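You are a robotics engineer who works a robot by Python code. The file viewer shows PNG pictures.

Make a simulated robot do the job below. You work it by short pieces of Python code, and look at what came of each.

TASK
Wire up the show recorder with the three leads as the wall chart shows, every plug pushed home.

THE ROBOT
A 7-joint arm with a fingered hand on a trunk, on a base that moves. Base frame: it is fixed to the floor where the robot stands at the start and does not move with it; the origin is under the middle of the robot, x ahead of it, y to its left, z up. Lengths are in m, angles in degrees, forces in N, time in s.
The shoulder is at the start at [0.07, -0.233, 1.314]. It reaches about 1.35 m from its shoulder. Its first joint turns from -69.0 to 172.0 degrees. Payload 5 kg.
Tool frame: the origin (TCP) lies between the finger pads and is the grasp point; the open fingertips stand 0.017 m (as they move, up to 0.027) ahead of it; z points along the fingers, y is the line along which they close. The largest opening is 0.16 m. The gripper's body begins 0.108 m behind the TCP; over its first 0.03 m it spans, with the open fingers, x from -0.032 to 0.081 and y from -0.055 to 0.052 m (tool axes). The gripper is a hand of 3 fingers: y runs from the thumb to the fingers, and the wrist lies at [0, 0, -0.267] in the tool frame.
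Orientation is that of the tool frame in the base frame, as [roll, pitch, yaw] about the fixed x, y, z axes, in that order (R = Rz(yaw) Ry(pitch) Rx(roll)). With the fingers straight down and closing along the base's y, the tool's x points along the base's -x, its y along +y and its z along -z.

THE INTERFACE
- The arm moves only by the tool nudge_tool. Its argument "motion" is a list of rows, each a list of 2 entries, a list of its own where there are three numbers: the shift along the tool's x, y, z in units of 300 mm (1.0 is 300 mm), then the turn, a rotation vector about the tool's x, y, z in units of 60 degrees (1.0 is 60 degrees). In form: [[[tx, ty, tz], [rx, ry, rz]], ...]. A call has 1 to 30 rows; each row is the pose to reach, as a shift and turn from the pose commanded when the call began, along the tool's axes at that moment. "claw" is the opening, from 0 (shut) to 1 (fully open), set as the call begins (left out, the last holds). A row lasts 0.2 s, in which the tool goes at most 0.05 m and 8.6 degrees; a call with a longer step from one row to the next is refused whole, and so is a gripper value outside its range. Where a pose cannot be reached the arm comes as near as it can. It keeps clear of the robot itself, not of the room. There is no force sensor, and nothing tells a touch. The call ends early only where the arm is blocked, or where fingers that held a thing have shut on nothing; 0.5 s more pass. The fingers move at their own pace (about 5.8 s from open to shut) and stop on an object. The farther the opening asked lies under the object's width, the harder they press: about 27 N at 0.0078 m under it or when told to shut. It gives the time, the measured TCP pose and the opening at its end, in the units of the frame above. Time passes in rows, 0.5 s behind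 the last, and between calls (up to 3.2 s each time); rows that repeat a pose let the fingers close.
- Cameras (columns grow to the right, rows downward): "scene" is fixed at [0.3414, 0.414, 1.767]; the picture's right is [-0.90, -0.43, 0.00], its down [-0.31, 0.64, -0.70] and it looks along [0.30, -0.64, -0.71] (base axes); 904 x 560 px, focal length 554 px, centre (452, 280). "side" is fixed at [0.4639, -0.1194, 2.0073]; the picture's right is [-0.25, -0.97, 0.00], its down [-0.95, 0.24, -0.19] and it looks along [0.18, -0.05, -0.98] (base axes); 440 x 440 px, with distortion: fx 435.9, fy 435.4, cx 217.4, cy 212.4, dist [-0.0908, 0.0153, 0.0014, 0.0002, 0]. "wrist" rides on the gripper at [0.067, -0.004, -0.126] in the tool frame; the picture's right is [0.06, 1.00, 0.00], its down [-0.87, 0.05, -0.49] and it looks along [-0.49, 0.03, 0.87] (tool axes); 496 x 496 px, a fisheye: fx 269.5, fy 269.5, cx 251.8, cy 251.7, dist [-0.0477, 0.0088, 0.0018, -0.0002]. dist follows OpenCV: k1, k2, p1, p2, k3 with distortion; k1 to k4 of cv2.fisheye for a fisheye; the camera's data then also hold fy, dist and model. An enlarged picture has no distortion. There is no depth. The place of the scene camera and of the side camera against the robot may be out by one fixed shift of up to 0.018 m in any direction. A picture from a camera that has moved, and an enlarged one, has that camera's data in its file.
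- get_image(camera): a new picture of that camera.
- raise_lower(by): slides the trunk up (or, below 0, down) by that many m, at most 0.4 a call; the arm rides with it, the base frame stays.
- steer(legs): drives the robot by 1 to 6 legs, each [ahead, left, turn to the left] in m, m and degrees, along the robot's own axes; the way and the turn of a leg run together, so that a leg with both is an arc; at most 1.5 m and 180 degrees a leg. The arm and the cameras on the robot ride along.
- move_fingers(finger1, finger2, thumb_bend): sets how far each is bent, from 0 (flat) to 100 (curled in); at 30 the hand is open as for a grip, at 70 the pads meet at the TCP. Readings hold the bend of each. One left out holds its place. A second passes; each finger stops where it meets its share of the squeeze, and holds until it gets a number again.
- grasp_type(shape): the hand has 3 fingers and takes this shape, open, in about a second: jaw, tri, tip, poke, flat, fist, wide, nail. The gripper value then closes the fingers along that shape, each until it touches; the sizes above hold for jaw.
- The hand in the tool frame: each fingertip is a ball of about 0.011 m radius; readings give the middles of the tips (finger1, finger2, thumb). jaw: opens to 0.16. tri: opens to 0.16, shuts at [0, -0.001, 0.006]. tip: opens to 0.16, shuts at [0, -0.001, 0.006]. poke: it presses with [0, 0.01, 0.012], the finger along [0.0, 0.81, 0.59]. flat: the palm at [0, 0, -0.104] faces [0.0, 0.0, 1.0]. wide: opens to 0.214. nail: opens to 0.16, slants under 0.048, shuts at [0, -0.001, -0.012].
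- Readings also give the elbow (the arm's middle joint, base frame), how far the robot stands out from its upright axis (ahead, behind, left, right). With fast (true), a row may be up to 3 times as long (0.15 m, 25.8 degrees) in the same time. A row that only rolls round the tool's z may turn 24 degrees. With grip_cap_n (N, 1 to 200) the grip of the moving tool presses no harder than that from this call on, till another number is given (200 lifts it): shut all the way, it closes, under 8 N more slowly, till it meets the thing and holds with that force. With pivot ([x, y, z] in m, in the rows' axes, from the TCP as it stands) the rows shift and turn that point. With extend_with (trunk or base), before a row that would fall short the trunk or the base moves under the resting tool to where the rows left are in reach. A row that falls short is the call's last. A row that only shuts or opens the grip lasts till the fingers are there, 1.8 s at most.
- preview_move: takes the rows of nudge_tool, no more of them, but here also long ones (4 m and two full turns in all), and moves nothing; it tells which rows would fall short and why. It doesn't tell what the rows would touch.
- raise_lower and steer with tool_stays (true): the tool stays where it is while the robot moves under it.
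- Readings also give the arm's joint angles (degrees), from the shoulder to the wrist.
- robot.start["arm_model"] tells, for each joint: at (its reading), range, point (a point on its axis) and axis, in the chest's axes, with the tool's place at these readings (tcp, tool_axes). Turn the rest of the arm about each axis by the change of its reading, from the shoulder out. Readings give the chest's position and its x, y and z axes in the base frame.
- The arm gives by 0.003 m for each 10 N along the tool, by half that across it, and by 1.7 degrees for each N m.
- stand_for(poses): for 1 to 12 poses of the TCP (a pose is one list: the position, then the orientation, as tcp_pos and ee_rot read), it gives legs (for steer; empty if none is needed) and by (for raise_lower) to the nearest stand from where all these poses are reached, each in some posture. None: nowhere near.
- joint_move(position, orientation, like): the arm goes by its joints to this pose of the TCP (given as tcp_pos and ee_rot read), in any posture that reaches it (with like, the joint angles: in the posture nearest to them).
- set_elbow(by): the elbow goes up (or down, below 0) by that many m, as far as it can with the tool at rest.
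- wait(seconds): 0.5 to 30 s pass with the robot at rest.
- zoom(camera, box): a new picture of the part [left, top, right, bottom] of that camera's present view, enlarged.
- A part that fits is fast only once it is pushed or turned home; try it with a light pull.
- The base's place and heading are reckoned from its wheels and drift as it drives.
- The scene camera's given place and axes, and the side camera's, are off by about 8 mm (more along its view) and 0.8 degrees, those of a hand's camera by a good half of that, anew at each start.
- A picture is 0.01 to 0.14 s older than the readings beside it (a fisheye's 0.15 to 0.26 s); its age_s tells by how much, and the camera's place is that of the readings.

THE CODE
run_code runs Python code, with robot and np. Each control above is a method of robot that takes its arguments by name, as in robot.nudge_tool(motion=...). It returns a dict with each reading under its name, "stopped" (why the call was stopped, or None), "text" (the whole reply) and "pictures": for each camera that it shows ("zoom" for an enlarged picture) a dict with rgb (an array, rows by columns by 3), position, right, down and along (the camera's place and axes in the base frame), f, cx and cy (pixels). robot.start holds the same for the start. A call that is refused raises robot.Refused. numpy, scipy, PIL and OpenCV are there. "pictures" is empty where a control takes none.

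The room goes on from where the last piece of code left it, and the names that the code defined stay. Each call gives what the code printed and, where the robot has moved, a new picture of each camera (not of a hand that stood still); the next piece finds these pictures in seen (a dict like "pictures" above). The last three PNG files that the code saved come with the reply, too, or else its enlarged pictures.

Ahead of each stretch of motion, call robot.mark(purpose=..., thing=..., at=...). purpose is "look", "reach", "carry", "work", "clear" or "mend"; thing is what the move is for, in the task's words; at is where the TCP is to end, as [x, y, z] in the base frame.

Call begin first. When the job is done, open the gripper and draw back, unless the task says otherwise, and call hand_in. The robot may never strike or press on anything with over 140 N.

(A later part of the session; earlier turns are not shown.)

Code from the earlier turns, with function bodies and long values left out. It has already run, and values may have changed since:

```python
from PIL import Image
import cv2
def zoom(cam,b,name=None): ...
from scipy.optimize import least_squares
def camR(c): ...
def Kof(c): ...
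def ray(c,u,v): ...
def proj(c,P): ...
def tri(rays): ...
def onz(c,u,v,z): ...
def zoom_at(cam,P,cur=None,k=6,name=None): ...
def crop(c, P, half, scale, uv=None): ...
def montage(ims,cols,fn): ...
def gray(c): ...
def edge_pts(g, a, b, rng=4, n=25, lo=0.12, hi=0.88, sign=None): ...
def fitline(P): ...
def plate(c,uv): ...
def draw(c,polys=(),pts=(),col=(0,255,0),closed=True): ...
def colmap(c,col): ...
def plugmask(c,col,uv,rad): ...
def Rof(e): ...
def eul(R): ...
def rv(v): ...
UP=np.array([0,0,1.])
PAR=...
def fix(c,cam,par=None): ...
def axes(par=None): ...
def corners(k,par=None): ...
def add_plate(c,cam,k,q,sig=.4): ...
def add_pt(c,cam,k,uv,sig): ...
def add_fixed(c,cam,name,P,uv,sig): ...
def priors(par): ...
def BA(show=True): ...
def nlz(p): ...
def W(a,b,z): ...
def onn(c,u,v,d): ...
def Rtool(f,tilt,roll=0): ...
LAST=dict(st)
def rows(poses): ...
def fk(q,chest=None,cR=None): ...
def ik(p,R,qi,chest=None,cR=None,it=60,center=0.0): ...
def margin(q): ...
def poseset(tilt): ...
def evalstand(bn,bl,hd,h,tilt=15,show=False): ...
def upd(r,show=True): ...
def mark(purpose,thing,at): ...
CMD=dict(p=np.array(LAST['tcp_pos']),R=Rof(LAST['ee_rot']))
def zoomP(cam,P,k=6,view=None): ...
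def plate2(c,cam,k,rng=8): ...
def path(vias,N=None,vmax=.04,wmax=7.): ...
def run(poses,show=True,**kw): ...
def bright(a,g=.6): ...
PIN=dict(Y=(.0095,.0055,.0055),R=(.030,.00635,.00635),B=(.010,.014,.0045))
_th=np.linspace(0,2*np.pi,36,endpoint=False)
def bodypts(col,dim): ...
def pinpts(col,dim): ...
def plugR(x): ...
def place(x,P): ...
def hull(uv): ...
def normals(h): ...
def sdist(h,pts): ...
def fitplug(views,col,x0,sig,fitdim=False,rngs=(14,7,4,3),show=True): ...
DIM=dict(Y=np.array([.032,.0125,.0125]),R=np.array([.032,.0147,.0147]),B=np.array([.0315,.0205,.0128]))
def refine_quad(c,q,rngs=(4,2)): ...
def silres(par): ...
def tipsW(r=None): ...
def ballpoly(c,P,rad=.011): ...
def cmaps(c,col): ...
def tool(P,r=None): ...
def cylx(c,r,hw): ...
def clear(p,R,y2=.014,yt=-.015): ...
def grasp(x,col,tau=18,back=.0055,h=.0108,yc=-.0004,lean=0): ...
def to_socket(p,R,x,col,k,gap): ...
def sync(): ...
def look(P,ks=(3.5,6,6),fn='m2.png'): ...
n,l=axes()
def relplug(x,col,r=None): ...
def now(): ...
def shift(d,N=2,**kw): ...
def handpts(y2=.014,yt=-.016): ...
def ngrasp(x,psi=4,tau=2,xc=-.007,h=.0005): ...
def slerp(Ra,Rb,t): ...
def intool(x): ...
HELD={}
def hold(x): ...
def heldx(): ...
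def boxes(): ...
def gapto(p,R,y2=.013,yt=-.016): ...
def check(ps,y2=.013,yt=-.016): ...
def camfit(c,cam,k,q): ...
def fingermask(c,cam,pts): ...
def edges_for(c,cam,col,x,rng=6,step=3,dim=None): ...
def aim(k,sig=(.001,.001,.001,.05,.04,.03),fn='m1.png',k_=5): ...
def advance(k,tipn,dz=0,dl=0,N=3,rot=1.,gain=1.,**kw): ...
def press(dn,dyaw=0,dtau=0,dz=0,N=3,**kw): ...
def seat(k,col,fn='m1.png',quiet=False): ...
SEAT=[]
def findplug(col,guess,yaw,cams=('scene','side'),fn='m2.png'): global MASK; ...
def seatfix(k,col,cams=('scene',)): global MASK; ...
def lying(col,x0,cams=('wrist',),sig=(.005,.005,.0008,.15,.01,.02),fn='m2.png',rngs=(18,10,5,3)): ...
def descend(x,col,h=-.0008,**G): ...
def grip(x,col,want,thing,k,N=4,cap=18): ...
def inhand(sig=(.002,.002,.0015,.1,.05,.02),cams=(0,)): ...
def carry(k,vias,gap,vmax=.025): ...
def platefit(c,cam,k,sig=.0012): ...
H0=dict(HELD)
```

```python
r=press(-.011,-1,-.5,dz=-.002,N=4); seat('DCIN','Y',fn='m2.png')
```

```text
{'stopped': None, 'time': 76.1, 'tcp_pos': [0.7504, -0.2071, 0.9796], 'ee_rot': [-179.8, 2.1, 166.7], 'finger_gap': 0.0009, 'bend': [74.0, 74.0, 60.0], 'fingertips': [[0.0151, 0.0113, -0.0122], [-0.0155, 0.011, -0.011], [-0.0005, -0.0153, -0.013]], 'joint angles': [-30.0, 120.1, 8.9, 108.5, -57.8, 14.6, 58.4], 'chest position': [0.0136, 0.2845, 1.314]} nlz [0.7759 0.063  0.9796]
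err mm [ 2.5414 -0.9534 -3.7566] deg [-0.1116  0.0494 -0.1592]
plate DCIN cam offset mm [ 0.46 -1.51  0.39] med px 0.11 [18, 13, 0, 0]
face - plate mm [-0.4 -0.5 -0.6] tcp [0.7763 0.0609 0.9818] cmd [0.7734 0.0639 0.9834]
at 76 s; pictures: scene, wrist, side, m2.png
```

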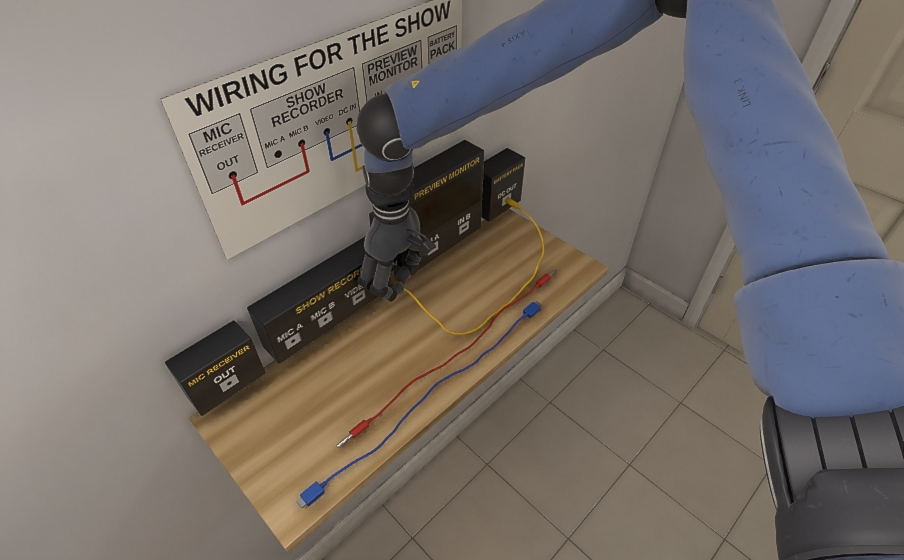

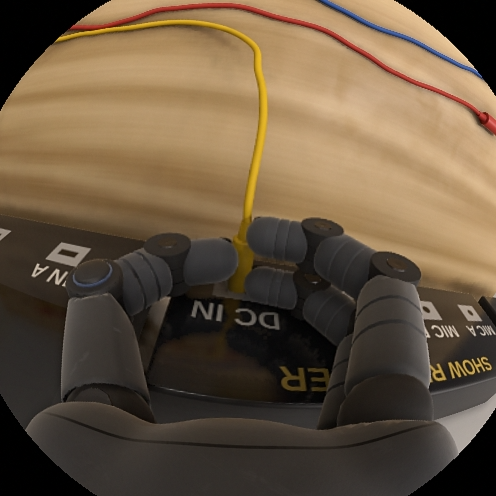

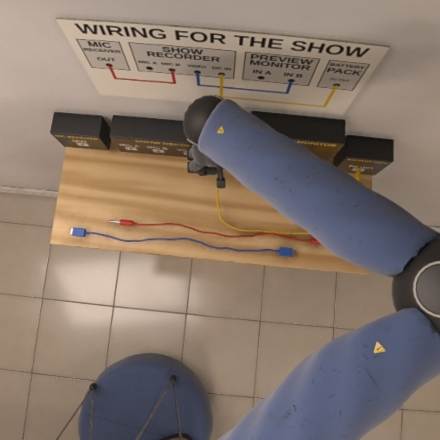

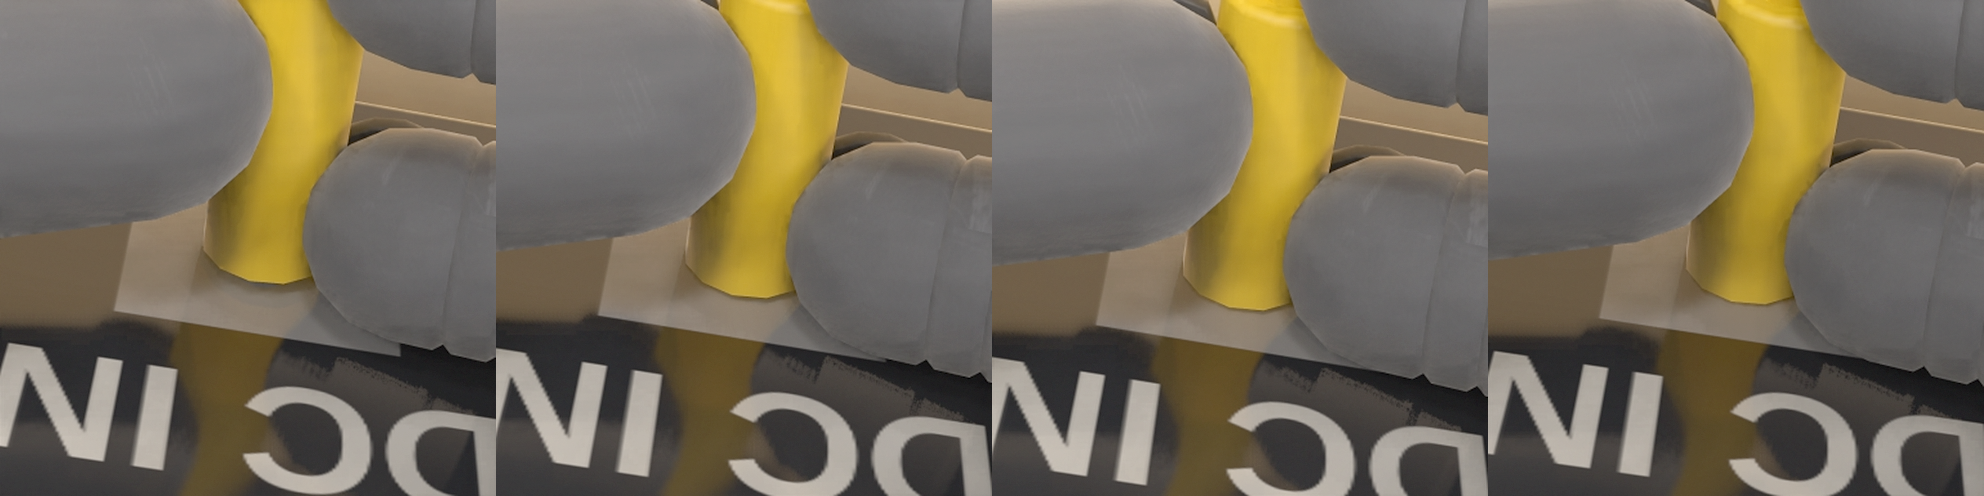

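```python
def topview(fn='m1.png',cam='scene',z=None,sc=1800):
    z=z or PAR['zt'][0]+.003; L=np.arange(.5,-.37,-1/sc); N=np.arange(.82,.53,-1/sc); LL,NN=np.meshgrid(L,N); n,l=axes(); P=NN.reshape(-1,1)*n+LL.reshape(-1,1)*l+z*UP
    out=np.zeros(LL.shape+(3,),np.uint8)
    for b in([[180,330,480,516],[250,374,550,560],[300,250,600,436],[400,170,700,356]] if cam=='scene' else [[40,120,200,280],[150,120,310,280],[230,125,390,285]]):
        c=fix(zoom(cam,b),cam); uv=proj(c,P).reshape(LL.shape+(2,)).astype(np.float32)-.5; im=cv2.remap(c['rgb'],uv[...,0],uv[...,1],cv2.INTER_LINEAR)
        ok=(uv.min(2)>1)&(uv[...,0]<c['rgb'].shape[1]-2)&(uv[...,1]<c['rgb'].shape[0]-2); out[ok]=im[ok]
    out=np.ascontiguousarray(bright(out,.8))
    for a in np.arange(-.3,.51,.1): u=int((.5-a)*sc); cv2.line(out,(u,0),(u,len(N)),(255,255,255),1); cv2.putText(out,'%.1f'%a,(u+2,len(N)-4),0,.5,(255,255,255))
    for a in np.arange(.55,.81,.05): v=int((.82-a)*sc); cv2.line(out,(0,v),(len(L),v),(255,255,255),1); cv2.putText(out,'%.2f'%a,(2,v-2),0,.5,(255,255,255))
    Image.fromarray(out).save(fn)
topview(); Image.fromarray(zoom('scene',[440,260,590,353])['rgb']).save('m2.png')
```

```text
at 76 s; pictures: m1.png, m2.png
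```

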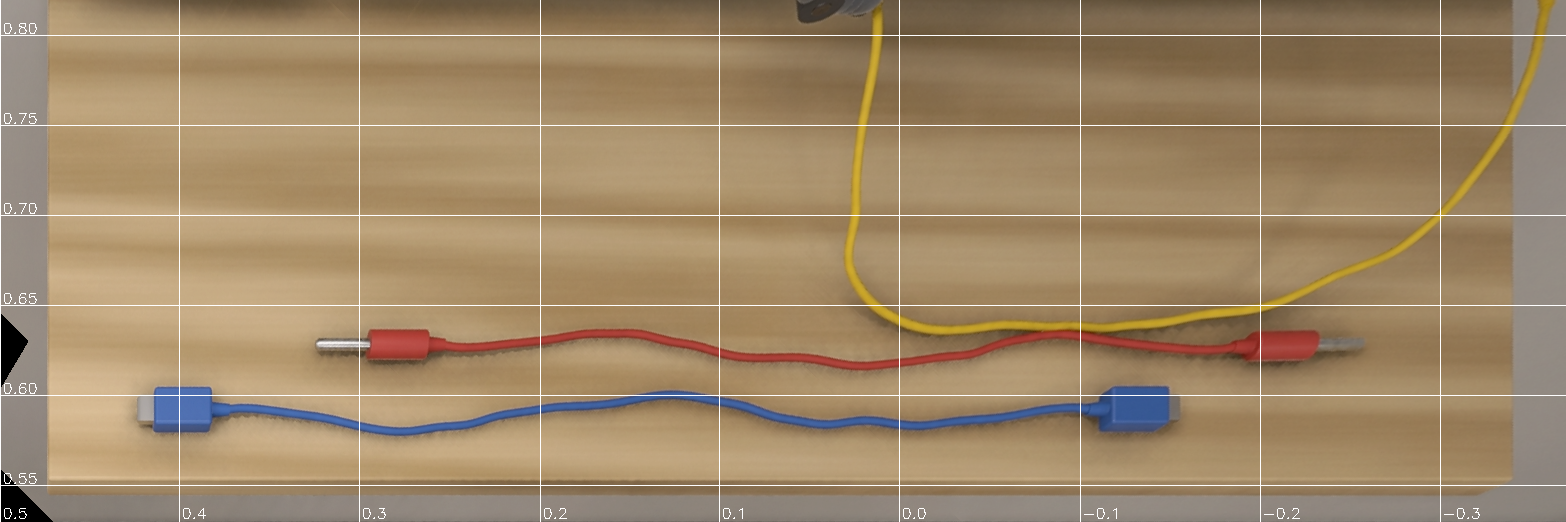

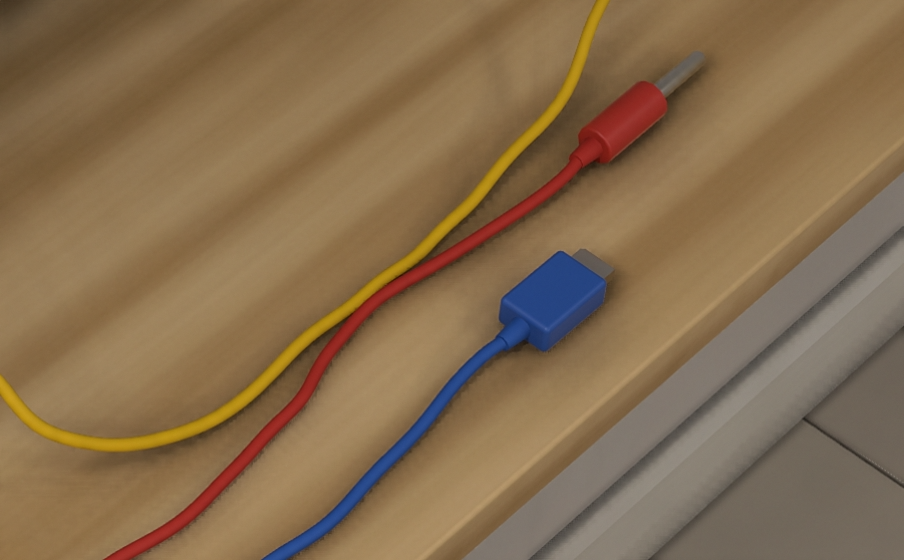

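```python
XP=findplug('R',PAR['R1'][:3],90)
def release(thing,d,op,N=3):
    mark('clear',thing,CMD['p']+W(-.03,0,.05)); r=run([(CMD['p']+W(*d),CMD['R'])]*N,claw=op/.16); HELD['col']=None; return r
r=release('yellow lead plug in DC IN',(.001,-.0005,-.001),.026)
G=dict(psi=4.5,tau=2,xc=-.0085); p,R=ngrasp(XP,**G); sync(); a=nlz(CMD['p']); b=nlz(p); R0=CMD['R']
ps=path([(W(a[0]-.012,a[1],a[2]+.026),R0),(W(.70,.15,1.015),slerp(R0,R,.45)),(p+[0,0,.022],R)],vmax=.035); check(ps,.023,-.025)
mark('reach','red lead plug',p); r=run(ps)
im=seatfix('DCIN','Y'); im+=seatfix('DCOUT','Y'); montage(im,2,'m1.png'); XP=lying('R',XP)
```

```text
R nlz [0.6265 0.2805 0.9085] yaw(rel) pitch roll [90.   0.2  0.5] sd [0.07 0.08 0.18] [0.5 1.1 2.8] dim [31.8168 14.708  14.7   ] med px [0.15, 0.19] [99, 67]
{'stopped': None, 'time': 77.2, 'tcp_pos': [0.7503, -0.2067, 0.9795], 'ee_rot': [-179.9, 2.0, 166.9], 'finger_gap': 0.0229, 'bend': [69.0, 69.0, 53.0], 'fingertips': [[0.015, 0.0233, -0.012], [-0.0141, 0.023, -0.0115], [0.0006, -0.0251, -0.013]], 'joint angles': [-30.2, 120.0, 8.9, 108.4, -57.6, 14.6, 58.2], 'chest position': [0.0117, 0.2858, 1.3136]} nlz [0.7757 0.0633 0.9795]
err mm [ 1.3102 -0.112  -2.8566] deg [0.0084 0.1239 0.0445]
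23 rows; min gap (-0.3, 'thm', 0) every row is in reach
{'stopped': None, 'time': 82.1, 'tcp_pos': [0.6803, 0.0413, 0.9244], 'ee_rot': [179.8, 1.9, -105.5], 'finger_gap': 0.0254, 'bend': [69.0, 69.0, 53.0], 'fingertips': [[0.015, 0.0233, -0.012], [-0.0149, 0.0237, -0.0123], [0.0006, -0.0251, -0.013]], 'joint angles': [-45.2, 136.9, 19.2, 124.3, -42.2, 7.7, 1.3], 'chest position': [0.0116, 0.2882, 1.314]} nlz [0.6248 0.2722 0.9244]
err mm [-1.8088 -0.0119  1.0665] deg [-0.0428  0.2194  0.0827]
DCIN face - socket mm [-1.49  0.84  1.03] yaw pitch roll [1.7 3.7 0.2]
DCOUT face - socket mm [-0.92  0.72  0.27] yaw pitch roll [-2.4  1.1  0.3]
R nlz [0.624  0.2827 0.9049] yaw(rel) pitch roll [89.8  2.   0.2] sd [0.06 0.24 0.41] [0.2 1.1 1.2] dim [31.8168 14.708  14.7   ] med px [0.17] [142]
plug centre in tool mm [-10.6   0.1  19.1] psi 4.7 tau -0.2 roll -0.1
at 82 s; pictures: scene, wrist, side, m1.png, m2.png
```

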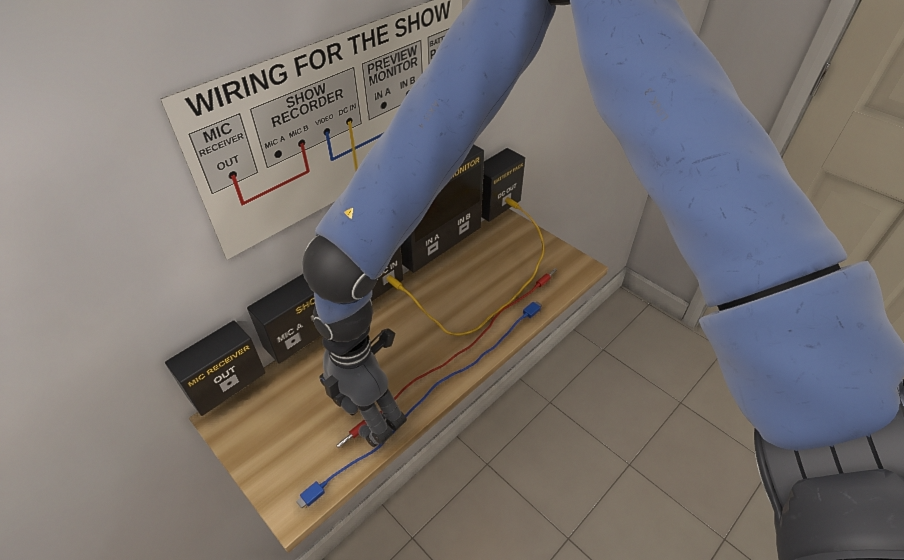

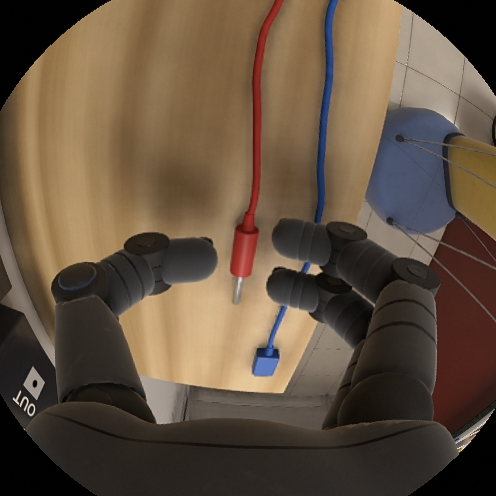

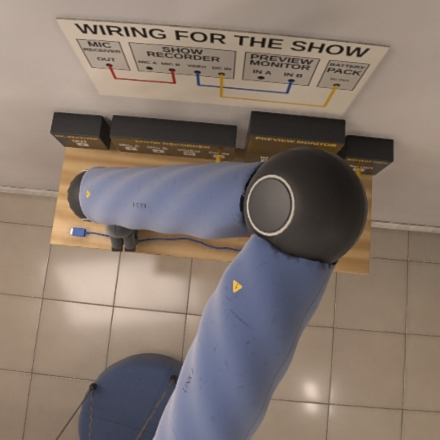

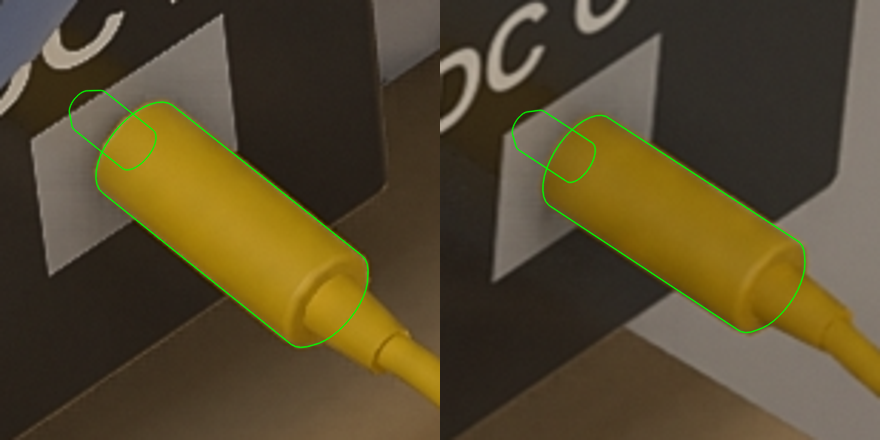

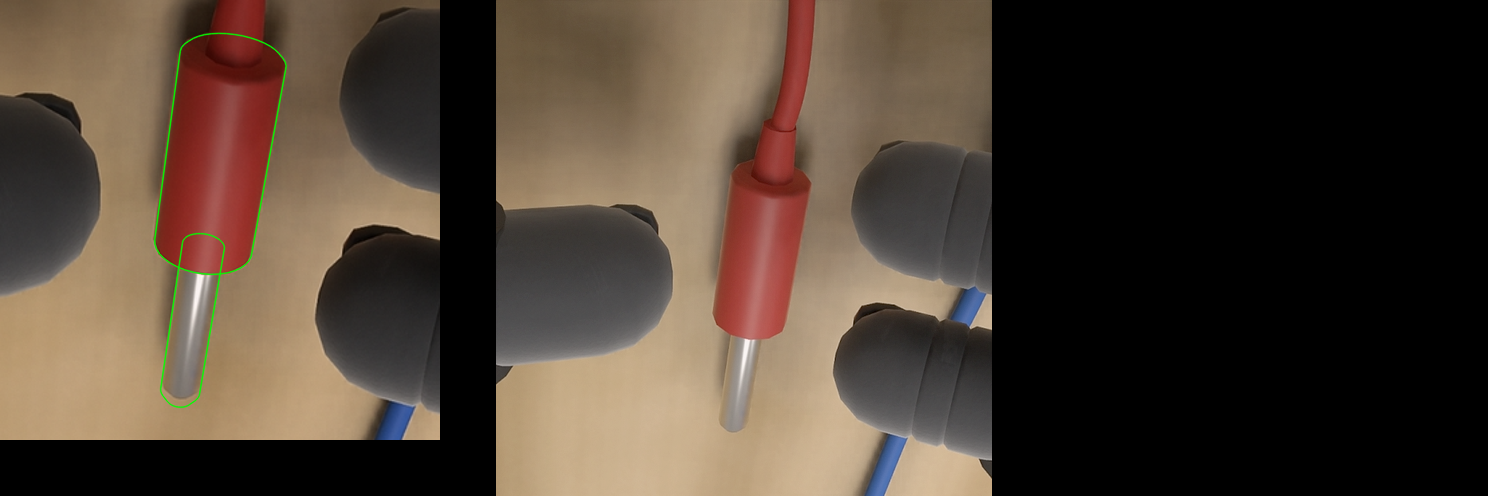

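```python
def fitplug(views,col,x0,sig,fitdim=False,rngs=(14,7,4,3),show=True,pts=()):
    """pose fit; the width is nearly free, since edges shine and the section is a polygon"""
    x=np.r_[np.array(x0,float),0]; x0=x.copy(); sig=np.r_[np.array(sig,float),.00025]; FC=[fix(c,cam) for c,cam in views]
    dm=lambda z:DIM[col]+[z[6]*(col=='B'),z[6],z[6]]
    for rg in rngs:
        E=[edges_for(c,cam,col,x,rg,dim=dm(x)) for c,cam in views]
        def res(z):
            P=place(z,bodypts(col,dm(z)))
            return np.concatenate([sdist(hull(proj(fc,P)),e) for fc,e in zip(FC,E)]+[np.tile((z-x0)/sig/5,50)]+[np.tile((proj(fc,place(z,np.array(Q)))-uv)/s/5,25) for fc,Q,uv,s in pts])
        s=least_squares(res,x,x_scale=np.r_[[.001]*3,[.03]*3,.001],loss='cauchy',f_scale=max(rg/5,.7)); x=s.x
    dim=dm(x); x=x[:6]; sd=np.sqrt(np.diag(np.linalg.pinv(s.jac.T@s.jac))); ims=[]
    for fc,e in zip(FC,E):
        al=np.r_[hull(proj(fc,place(x,bodypts(col,dim)))),hull(proj(fc,place(x,pinpts(col,dim))))]
        half=int(np.ptp(al,axis=0).max()/2+25); cc=crop(fc,None,half,220/half,uv=(al.min(0)+al.max(0))/2)
        ims.append(draw(cc,[hull(proj(cc,place(x,bodypts(col,dim)))),hull(proj(cc,place(x,pinpts(col,dim))))])['rgb'])
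    if show: print(col,'nlz',nlz(x[:3]),'yaw pitch roll',np.round(np.degrees(x[3:]-[PAR['yaw'][0],0,0]),1),'sd',np.round(sd[:3]*1000,2),np.round(np.degrees(sd[3:6]),1),'w',round(dim[1]*1000,2),'med px',[round(float(np.median(np.abs(sdist(hull(proj(fc,place(x,bodypts(col,dim)))),e)))),2) if len(e) else None for fc,e in zip(FC,E)],[len(e) for e in E])
    return x,dim,ims,E
def pinpts(col,dim):
    L=dim[0]; pl,w,h=PIN[col]
    if col=='B': return np.array([[x,a*w/2,b*hh/2] for x,hh in((L/2,h),(L/2+pl-.002,h),(L/2+pl,h-.002)) for a in(-1,1) for b in(-1,1)])
    return np.concatenate([np.c_[np.full(36,x),rr*np.cos(_th),rr*np.sin(_th)] for x,rr in[(L/2,w/2),(L/2+pl-.0025,w/2),(L/2+pl-.001,w/2-.0007),(L/2+pl,w/2-.0017)]])
XP=lying('R',XP,sig=(.005,.005,.0012,.15,.003,.02))
p,R=descend(XP,'R',h=0,**G); XP=lying('R',XP,sig=(.005,.005,.0015,.15,.003,.02))
```

```text
R nlz [0.6241 0.2814 0.907 ] yaw pitch roll [89.9 -0.  -0.1] sd [0.08 0.28 0.45] [0.1 0.1 0.8] w 14.46 med px [0.12] [143]
plug centre in tool mm [-9.3  0.1 17. ] psi 4.5 tau 1.8 roll -0.4
{'stopped': None, 'time': 83.6, 'tcp_pos': [0.6799, 0.0413, 0.8997], 'ee_rot': [-179.7, 2.3, -105.6], 'finger_gap': 0.0255, 'bend': [69.0, 69.0, 53.0], 'fingertips': [[0.015, 0.0233, -0.012], [-0.0149, 0.0237, -0.0123], [0.0006, -0.0251, -0.013]], 'joint angles': [-47.7, 136.8, 19.2, 123.8, -40.8, 5.3, 1.1], 'chest position': [0.0114, 0.2879, 1.314]} nlz [0.6245 0.2721 0.8997]
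err mm [ 0.1793 -1.0585  0.0992] deg [ 0.2081 -0.3695  0.0514]
R nlz [0.6246 0.2817 0.9086] yaw pitch roll [90.1  0.  -0. ] sd [0.08 0.29 0.39] [0.1 0.1 0.8] w 14.45 med px [0.18] [159]
plug centre in tool mm [-8.4 -0.7 -7.7] psi 4.4 tau 2.3 roll 0.0
at 84 s; pictures: scene, wrist, side, m2.png
```

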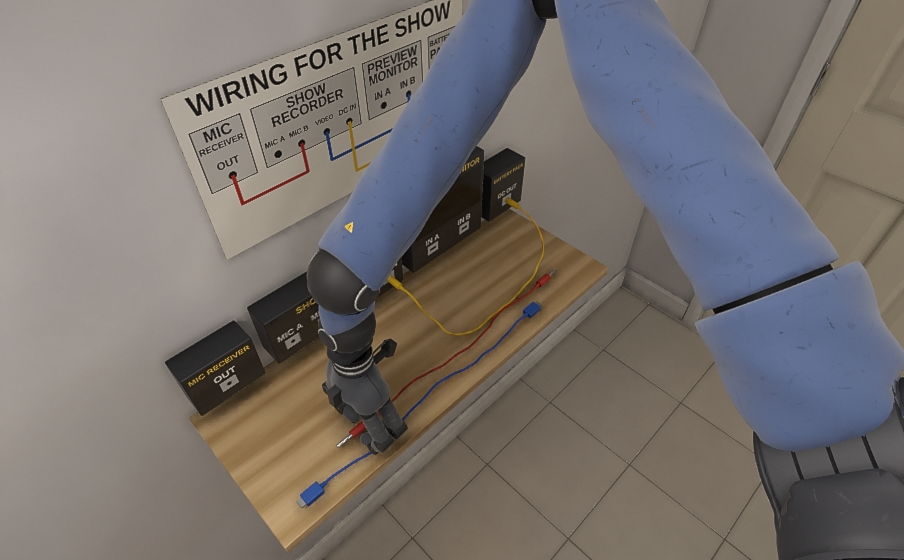

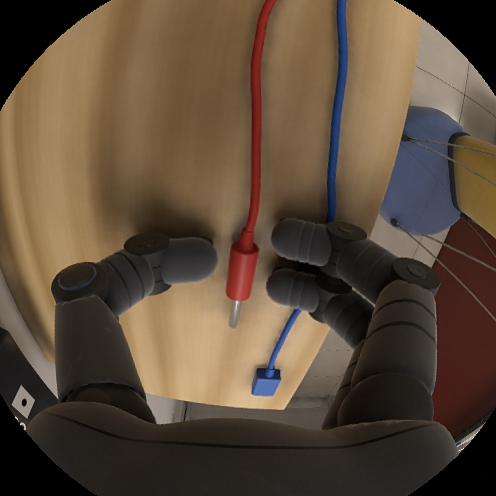

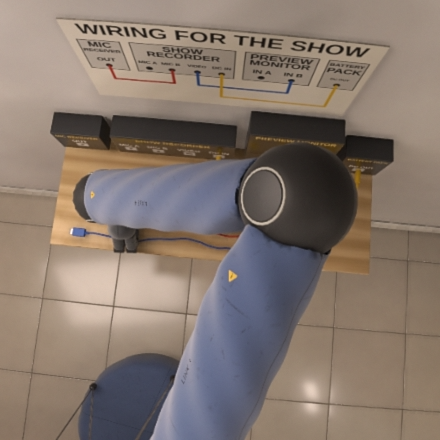

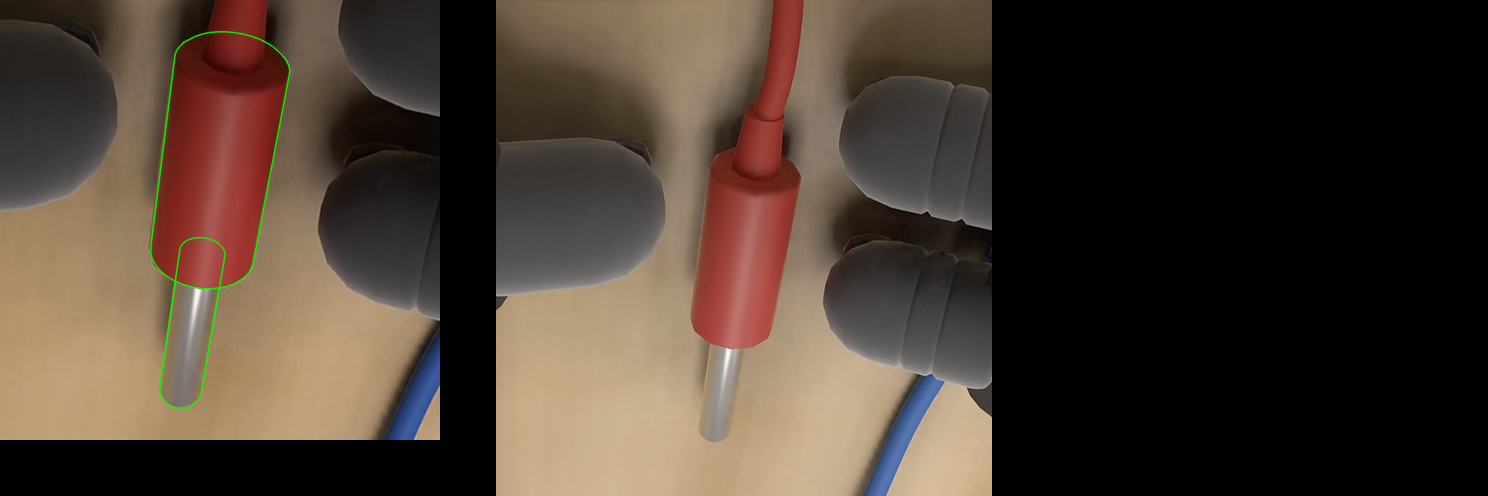

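```python
x=grip(XP,'R',(-.0088,-.0012,-.0078),'red lead plug','OUT'); x=inhand(cams=(0,1))
```

```text
shift mm [-0.4574 -0.4747 -0.1299]
{'stopped': None, 'time': 86.0, 'tcp_pos': [0.6796, 0.0409, 0.8994], 'ee_rot': [-179.8, 2.4, -105.7], 'finger_gap': 0.0072, 'bend': [74.0, 73.0, 59.0], 'fingertips': [[0.0149, 0.0123, -0.0117], [-0.0151, 0.0146, -0.0109], [0.0002, -0.0171, -0.0139]], 'joint angles': [-47.7, 136.8, 19.2, 123.9, -40.8, 5.3, 1.0], 'chest position': [0.0114, 0.288, 1.314]} nlz [0.6243 0.2716 0.8994]
err mm [ 0.4922 -1.0625 -0.0709] deg [ 0.3311 -0.3005 -0.045 ]
{'stopped': None, 'time': 87.2, 'tcp_pos': [0.6804, 0.0415, 0.9206], 'ee_rot': [-179.7, 2.4, -105.7], 'finger_gap': 0.0059, 'bend': [74.0, 73.0, 59.0], 'fingertips': [[0.0149, 0.0123, -0.0117], [-0.0149, 0.0132, -0.0115], [0.0001, -0.0164, -0.0134]], 'joint angles': [-45.3, 136.6, 19.1, 124.5, -41.8, 6.9, 1.3], 'chest position': [0.0112, 0.2879, 1.314]} nlz [0.6249 0.2724 0.9206]
err mm [ 1.0377 -0.2244 -0.8709] deg [ 0.3041 -0.3967 -0.0489]
R nlz [0.6264 0.2811 0.9276] yaw pitch roll [89.   1.9 -0. ] sd [0.13 0.46 0.67] [0.2 1.1 0.8] w 14.64 med px [0.18] [74]
plug centre in tool mm [-10.1  -1.1  -6.3] psi 5.4 tau 0.4 roll -0.1
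R nlz [0.6265 0.2793 0.9301] yaw pitch roll [89.2 -1.   0. ] sd [0.06 0.13 0.19] [0.2 0.7 0.8] w 14.37 med px [0.24, 0.24] [73, 29]
plug centre in tool mm [-8.4 -1.1 -8.9] psi 5.2 tau 3.3 roll -0.0
at 87 s; pictures: scene, wrist, side, m1.png, m2.png
```

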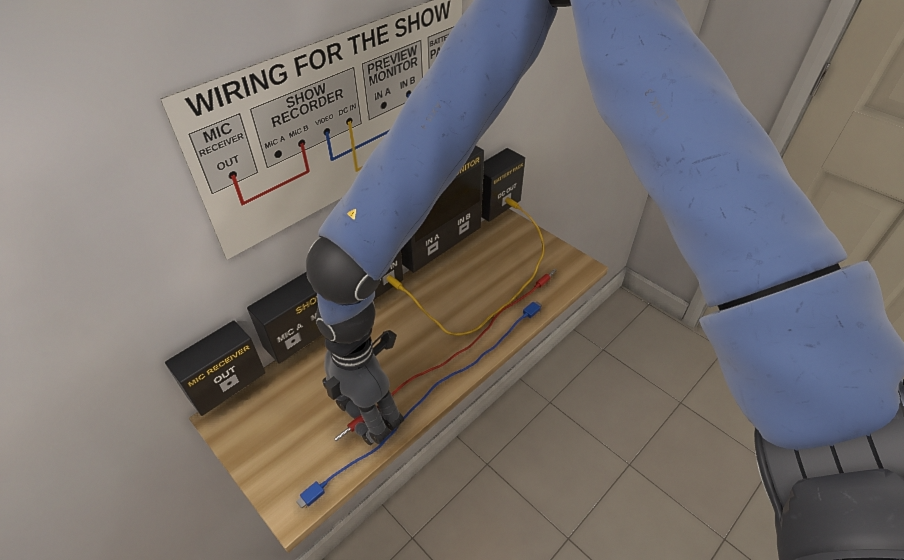

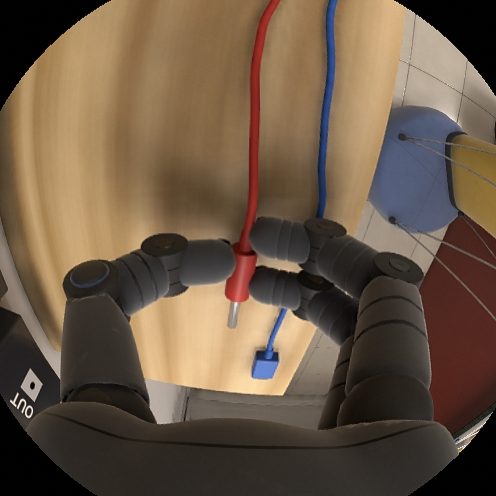

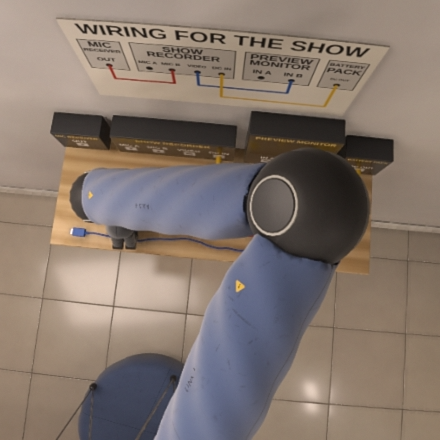

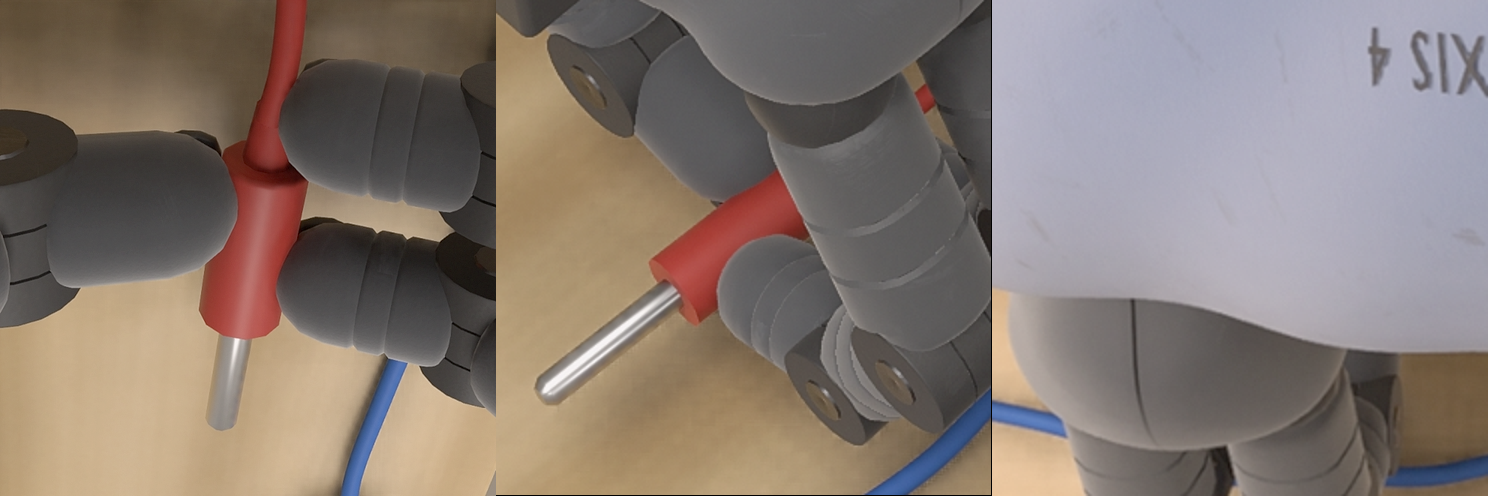

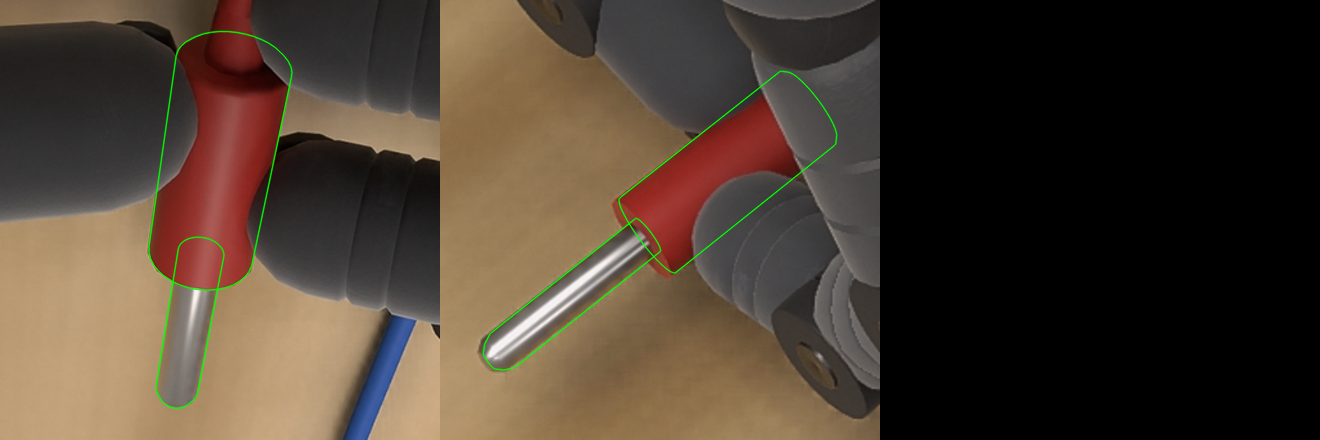

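```python
HELD.update(c=np.array([-.0094,-.0011,-.0073]),R=rv(np.radians([0,2,5.3]))@np.diag([-1,1,-1.]))
for v in ([(.67,.42,.975,.03),(.705,.525,1.075,.3),(.722,.45,1.03,.8)],[(.67,.44,.955,.03),(.70,.575,.99,.3),(.722,.46,.99,.8)],[(.66,.39,1.0,.03),(.705,.46,1.14,.3),(.722,.42,1.05,.8)]):
    ps=carry('OUT',v,.041,vmax=.03); q=np.array(LAST['joint angles']); qs=[]
    for p,R in ps: q,e=ik(p,R,q,it=10,center=10); qs.append(margin(q))
    print(min(qs),q)
```

```text
gap when home (1.9, 'f2d')
33 rows; min gap (37.6, 'thm', 26) every row is in reach
0.0 [-55.3697 142.7922  37.7227 104.8053 -55.0532  16.9298  86.8041]
gap when home (1.9, 'f2d')
33 rows; min gap (23.2, 'thm', 21) would fall short: row 8, 9, 10, 11 (row 8: joint 1, 2 at its end (1 is at the shoulder); short by 0.018 m and 2.0 degrees; another posture of the arm reaches the last pose; with extend_with the robot looks for a place from which the rows are in reach)
0.0 [-55.365  142.7967  37.7136 104.8061 -55.0447  16.9328  86.807 ]
gap when home (1.9, 'f2d')
33 rows; min gap (39.4, 'thm', 27) every row is in reach
1.3285580597701312 [-55.3686 142.7932  37.7206 104.8055 -55.0512  16.9305  86.8048]
at 87 s; pictures: scene, wrist, side
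```

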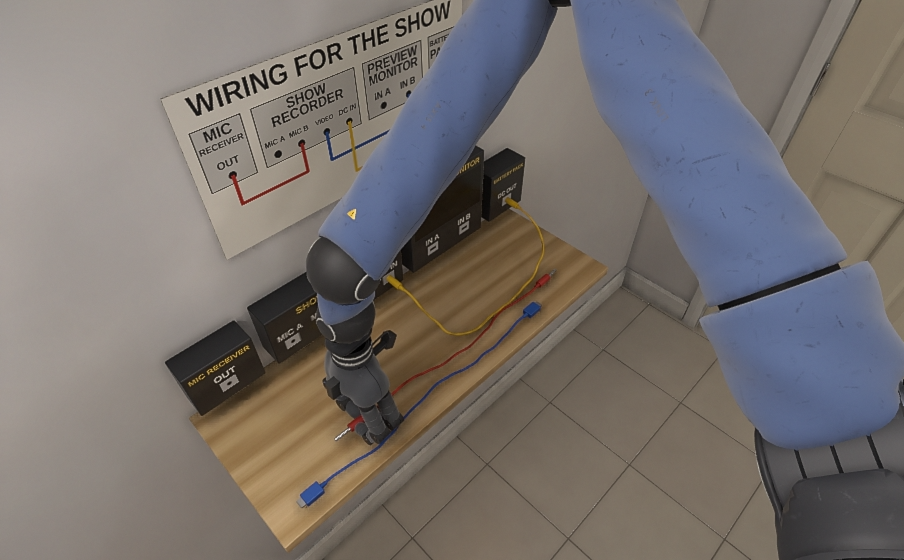

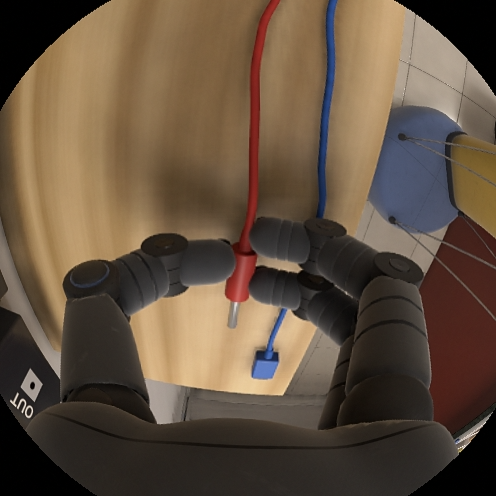

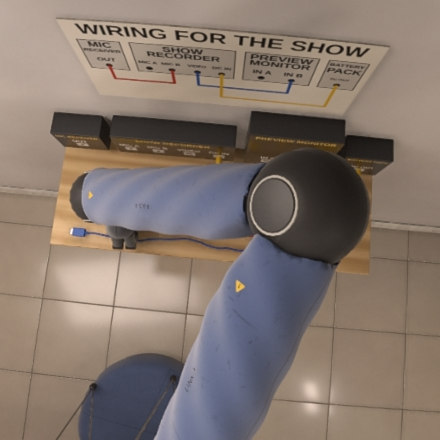

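```python
now(); sync(); x=heldx(); p,R=to_socket(CMD['p'],CMD['R'],x,'R','OUT',.041); R0=CMD['R']
ps=path([(W(.655,.40,.985),slerp(R0,R,.04)),(W(.708,.485,1.11),slerp(R0,R,.3))],vmax=.025); check(ps)
mark('carry','red lead plug',p); r=run(ps); topview()
```

```text
16 rows; min gap (52.4, 'thm', 9) every row is in reach
{'stopped': None, 'time': 90.8, 'tcp_pos': [0.8288, 0.2143, 1.1099], 'ee_rot': [-179.7, 2.1, -132.1], 'finger_gap': 0.0059, 'bend': [74.0, 73.0, 59.0], 'fingertips': [[0.0149, 0.0123, -0.0117], [-0.0149, 0.0132, -0.0115], [0.0001, -0.0164, -0.0134]], 'joint angles': [-51.3, 146.7, 49.5, 102.6, -64.7, 25.6, 27.6], 'chest position': [0.0135, 0.2883, 1.3138]} nlz [0.705  0.4857 1.1099]
err mm [-3.0477  0.6709 -0.1   ] deg [-0.2071 -0.0411  0.2642]
at 91 s; pictures: scene, wrist, side, m1.png
```

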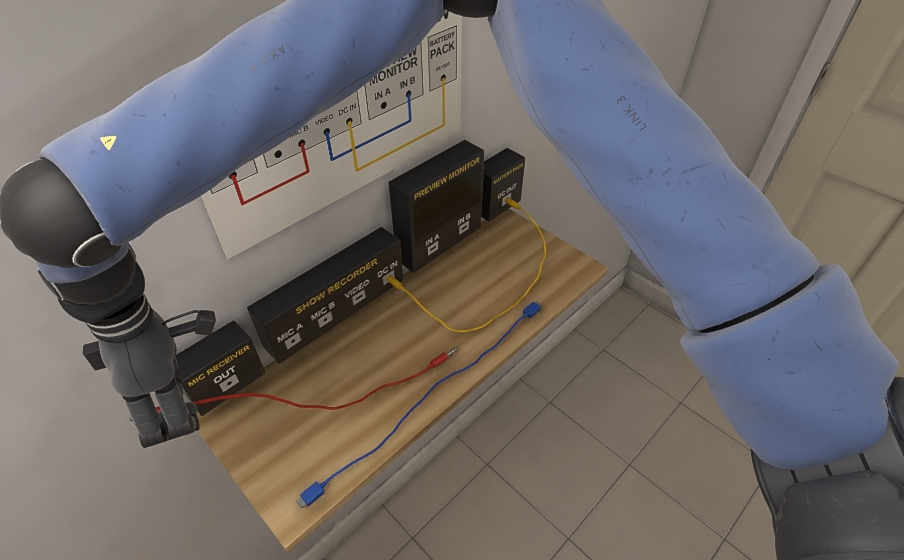

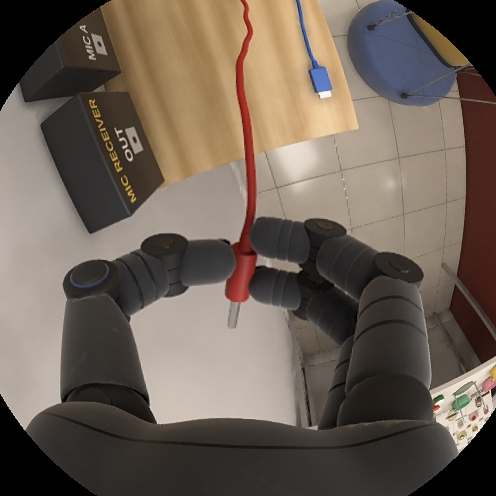

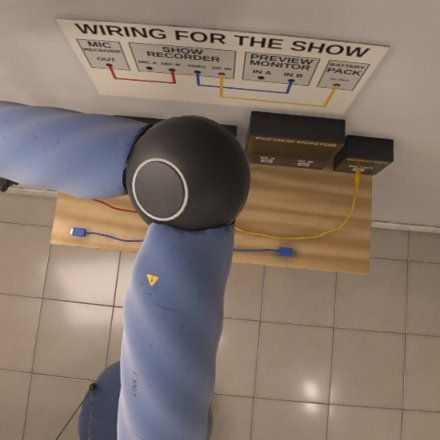

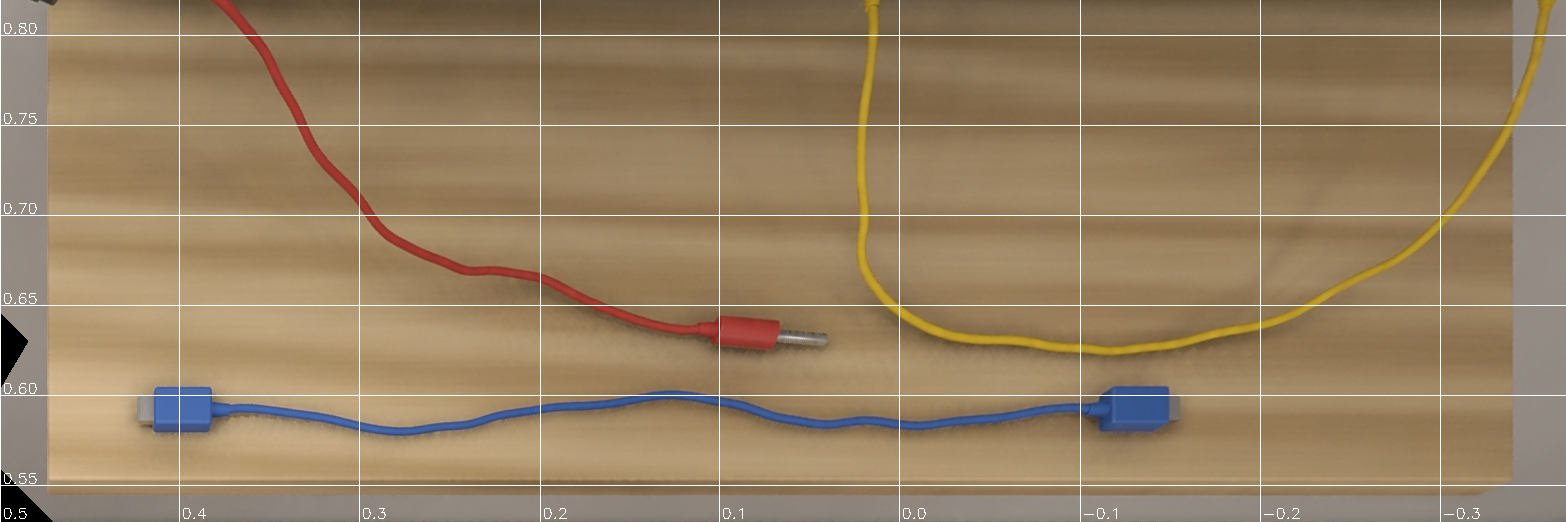

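```python
x=inhand(); ps=carry('OUT',[(.725,.475,1.145,.3),(.728,.42,1.06,.8)],.041,vmax=.025); r=run(ps); xw=aim('OUT',k_=4.5); V=look(xw[:3]+.03*n,fn='m2.png')
```

```text
R nlz [0.71   0.494  1.1187] yaw pitch roll [62.8  0.6 -0.3] sd [0.31 0.35 0.68] [0.3 1.1 0.8] w 14.56 med px [0.18] [75]
plug centre in tool mm [-9.6 -1.  -7.1] psi 5.2 tau 1.5 roll -0.1
gap when home (2.0, 'f2d')
17 rows; min gap (40.9, 'thm', 12) every row is in reach
{'stopped': None, 'time': 94.8, 'tcp_pos': [0.8253, 0.1229, 0.9771], 'ee_rot': [179.9, 1.5, 164.9], 'finger_gap': 0.0059, 'bend': [74.0, 73.0, 59.0], 'fingertips': [[0.0149, 0.0123, -0.0117], [-0.0149, 0.0132, -0.0115], [0.0001, -0.0164, -0.0134]], 'joint angles': [-61.5, 138.0, 49.7, 104.6, -65.2, 13.2, 84.7], 'chest position': [0.0124, 0.2881, 1.3123]} nlz [0.733  0.3986 0.9771]
err mm [ 0.1309 -0.0229 -1.4563] deg [ 0.3417 -0.1419 -0.2592]
R nlz [0.7412 0.398  0.9846] yaw pitch roll [-0.4 -0.4  0.2] sd [0.43 0.13 0.52] [0.3 1.3 1.2] w 14.6 med px [0.27] [80]
plug centre in tool mm [-9.7 -1.1 -7. ] psi 5.3 tau 1.9 roll -0.1
plate OUT cam offset mm [ 3.59 -1.1   1.36] med px 0.16 [40, 40, 27, 40]
tip - socket (n,l,z) mm [-8.55 -1.83 -0.28] face [-38.55  -1.64  -0.1 ]
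at 95 s; pictures: scene, wrist, side, m1.png, m2.png
```

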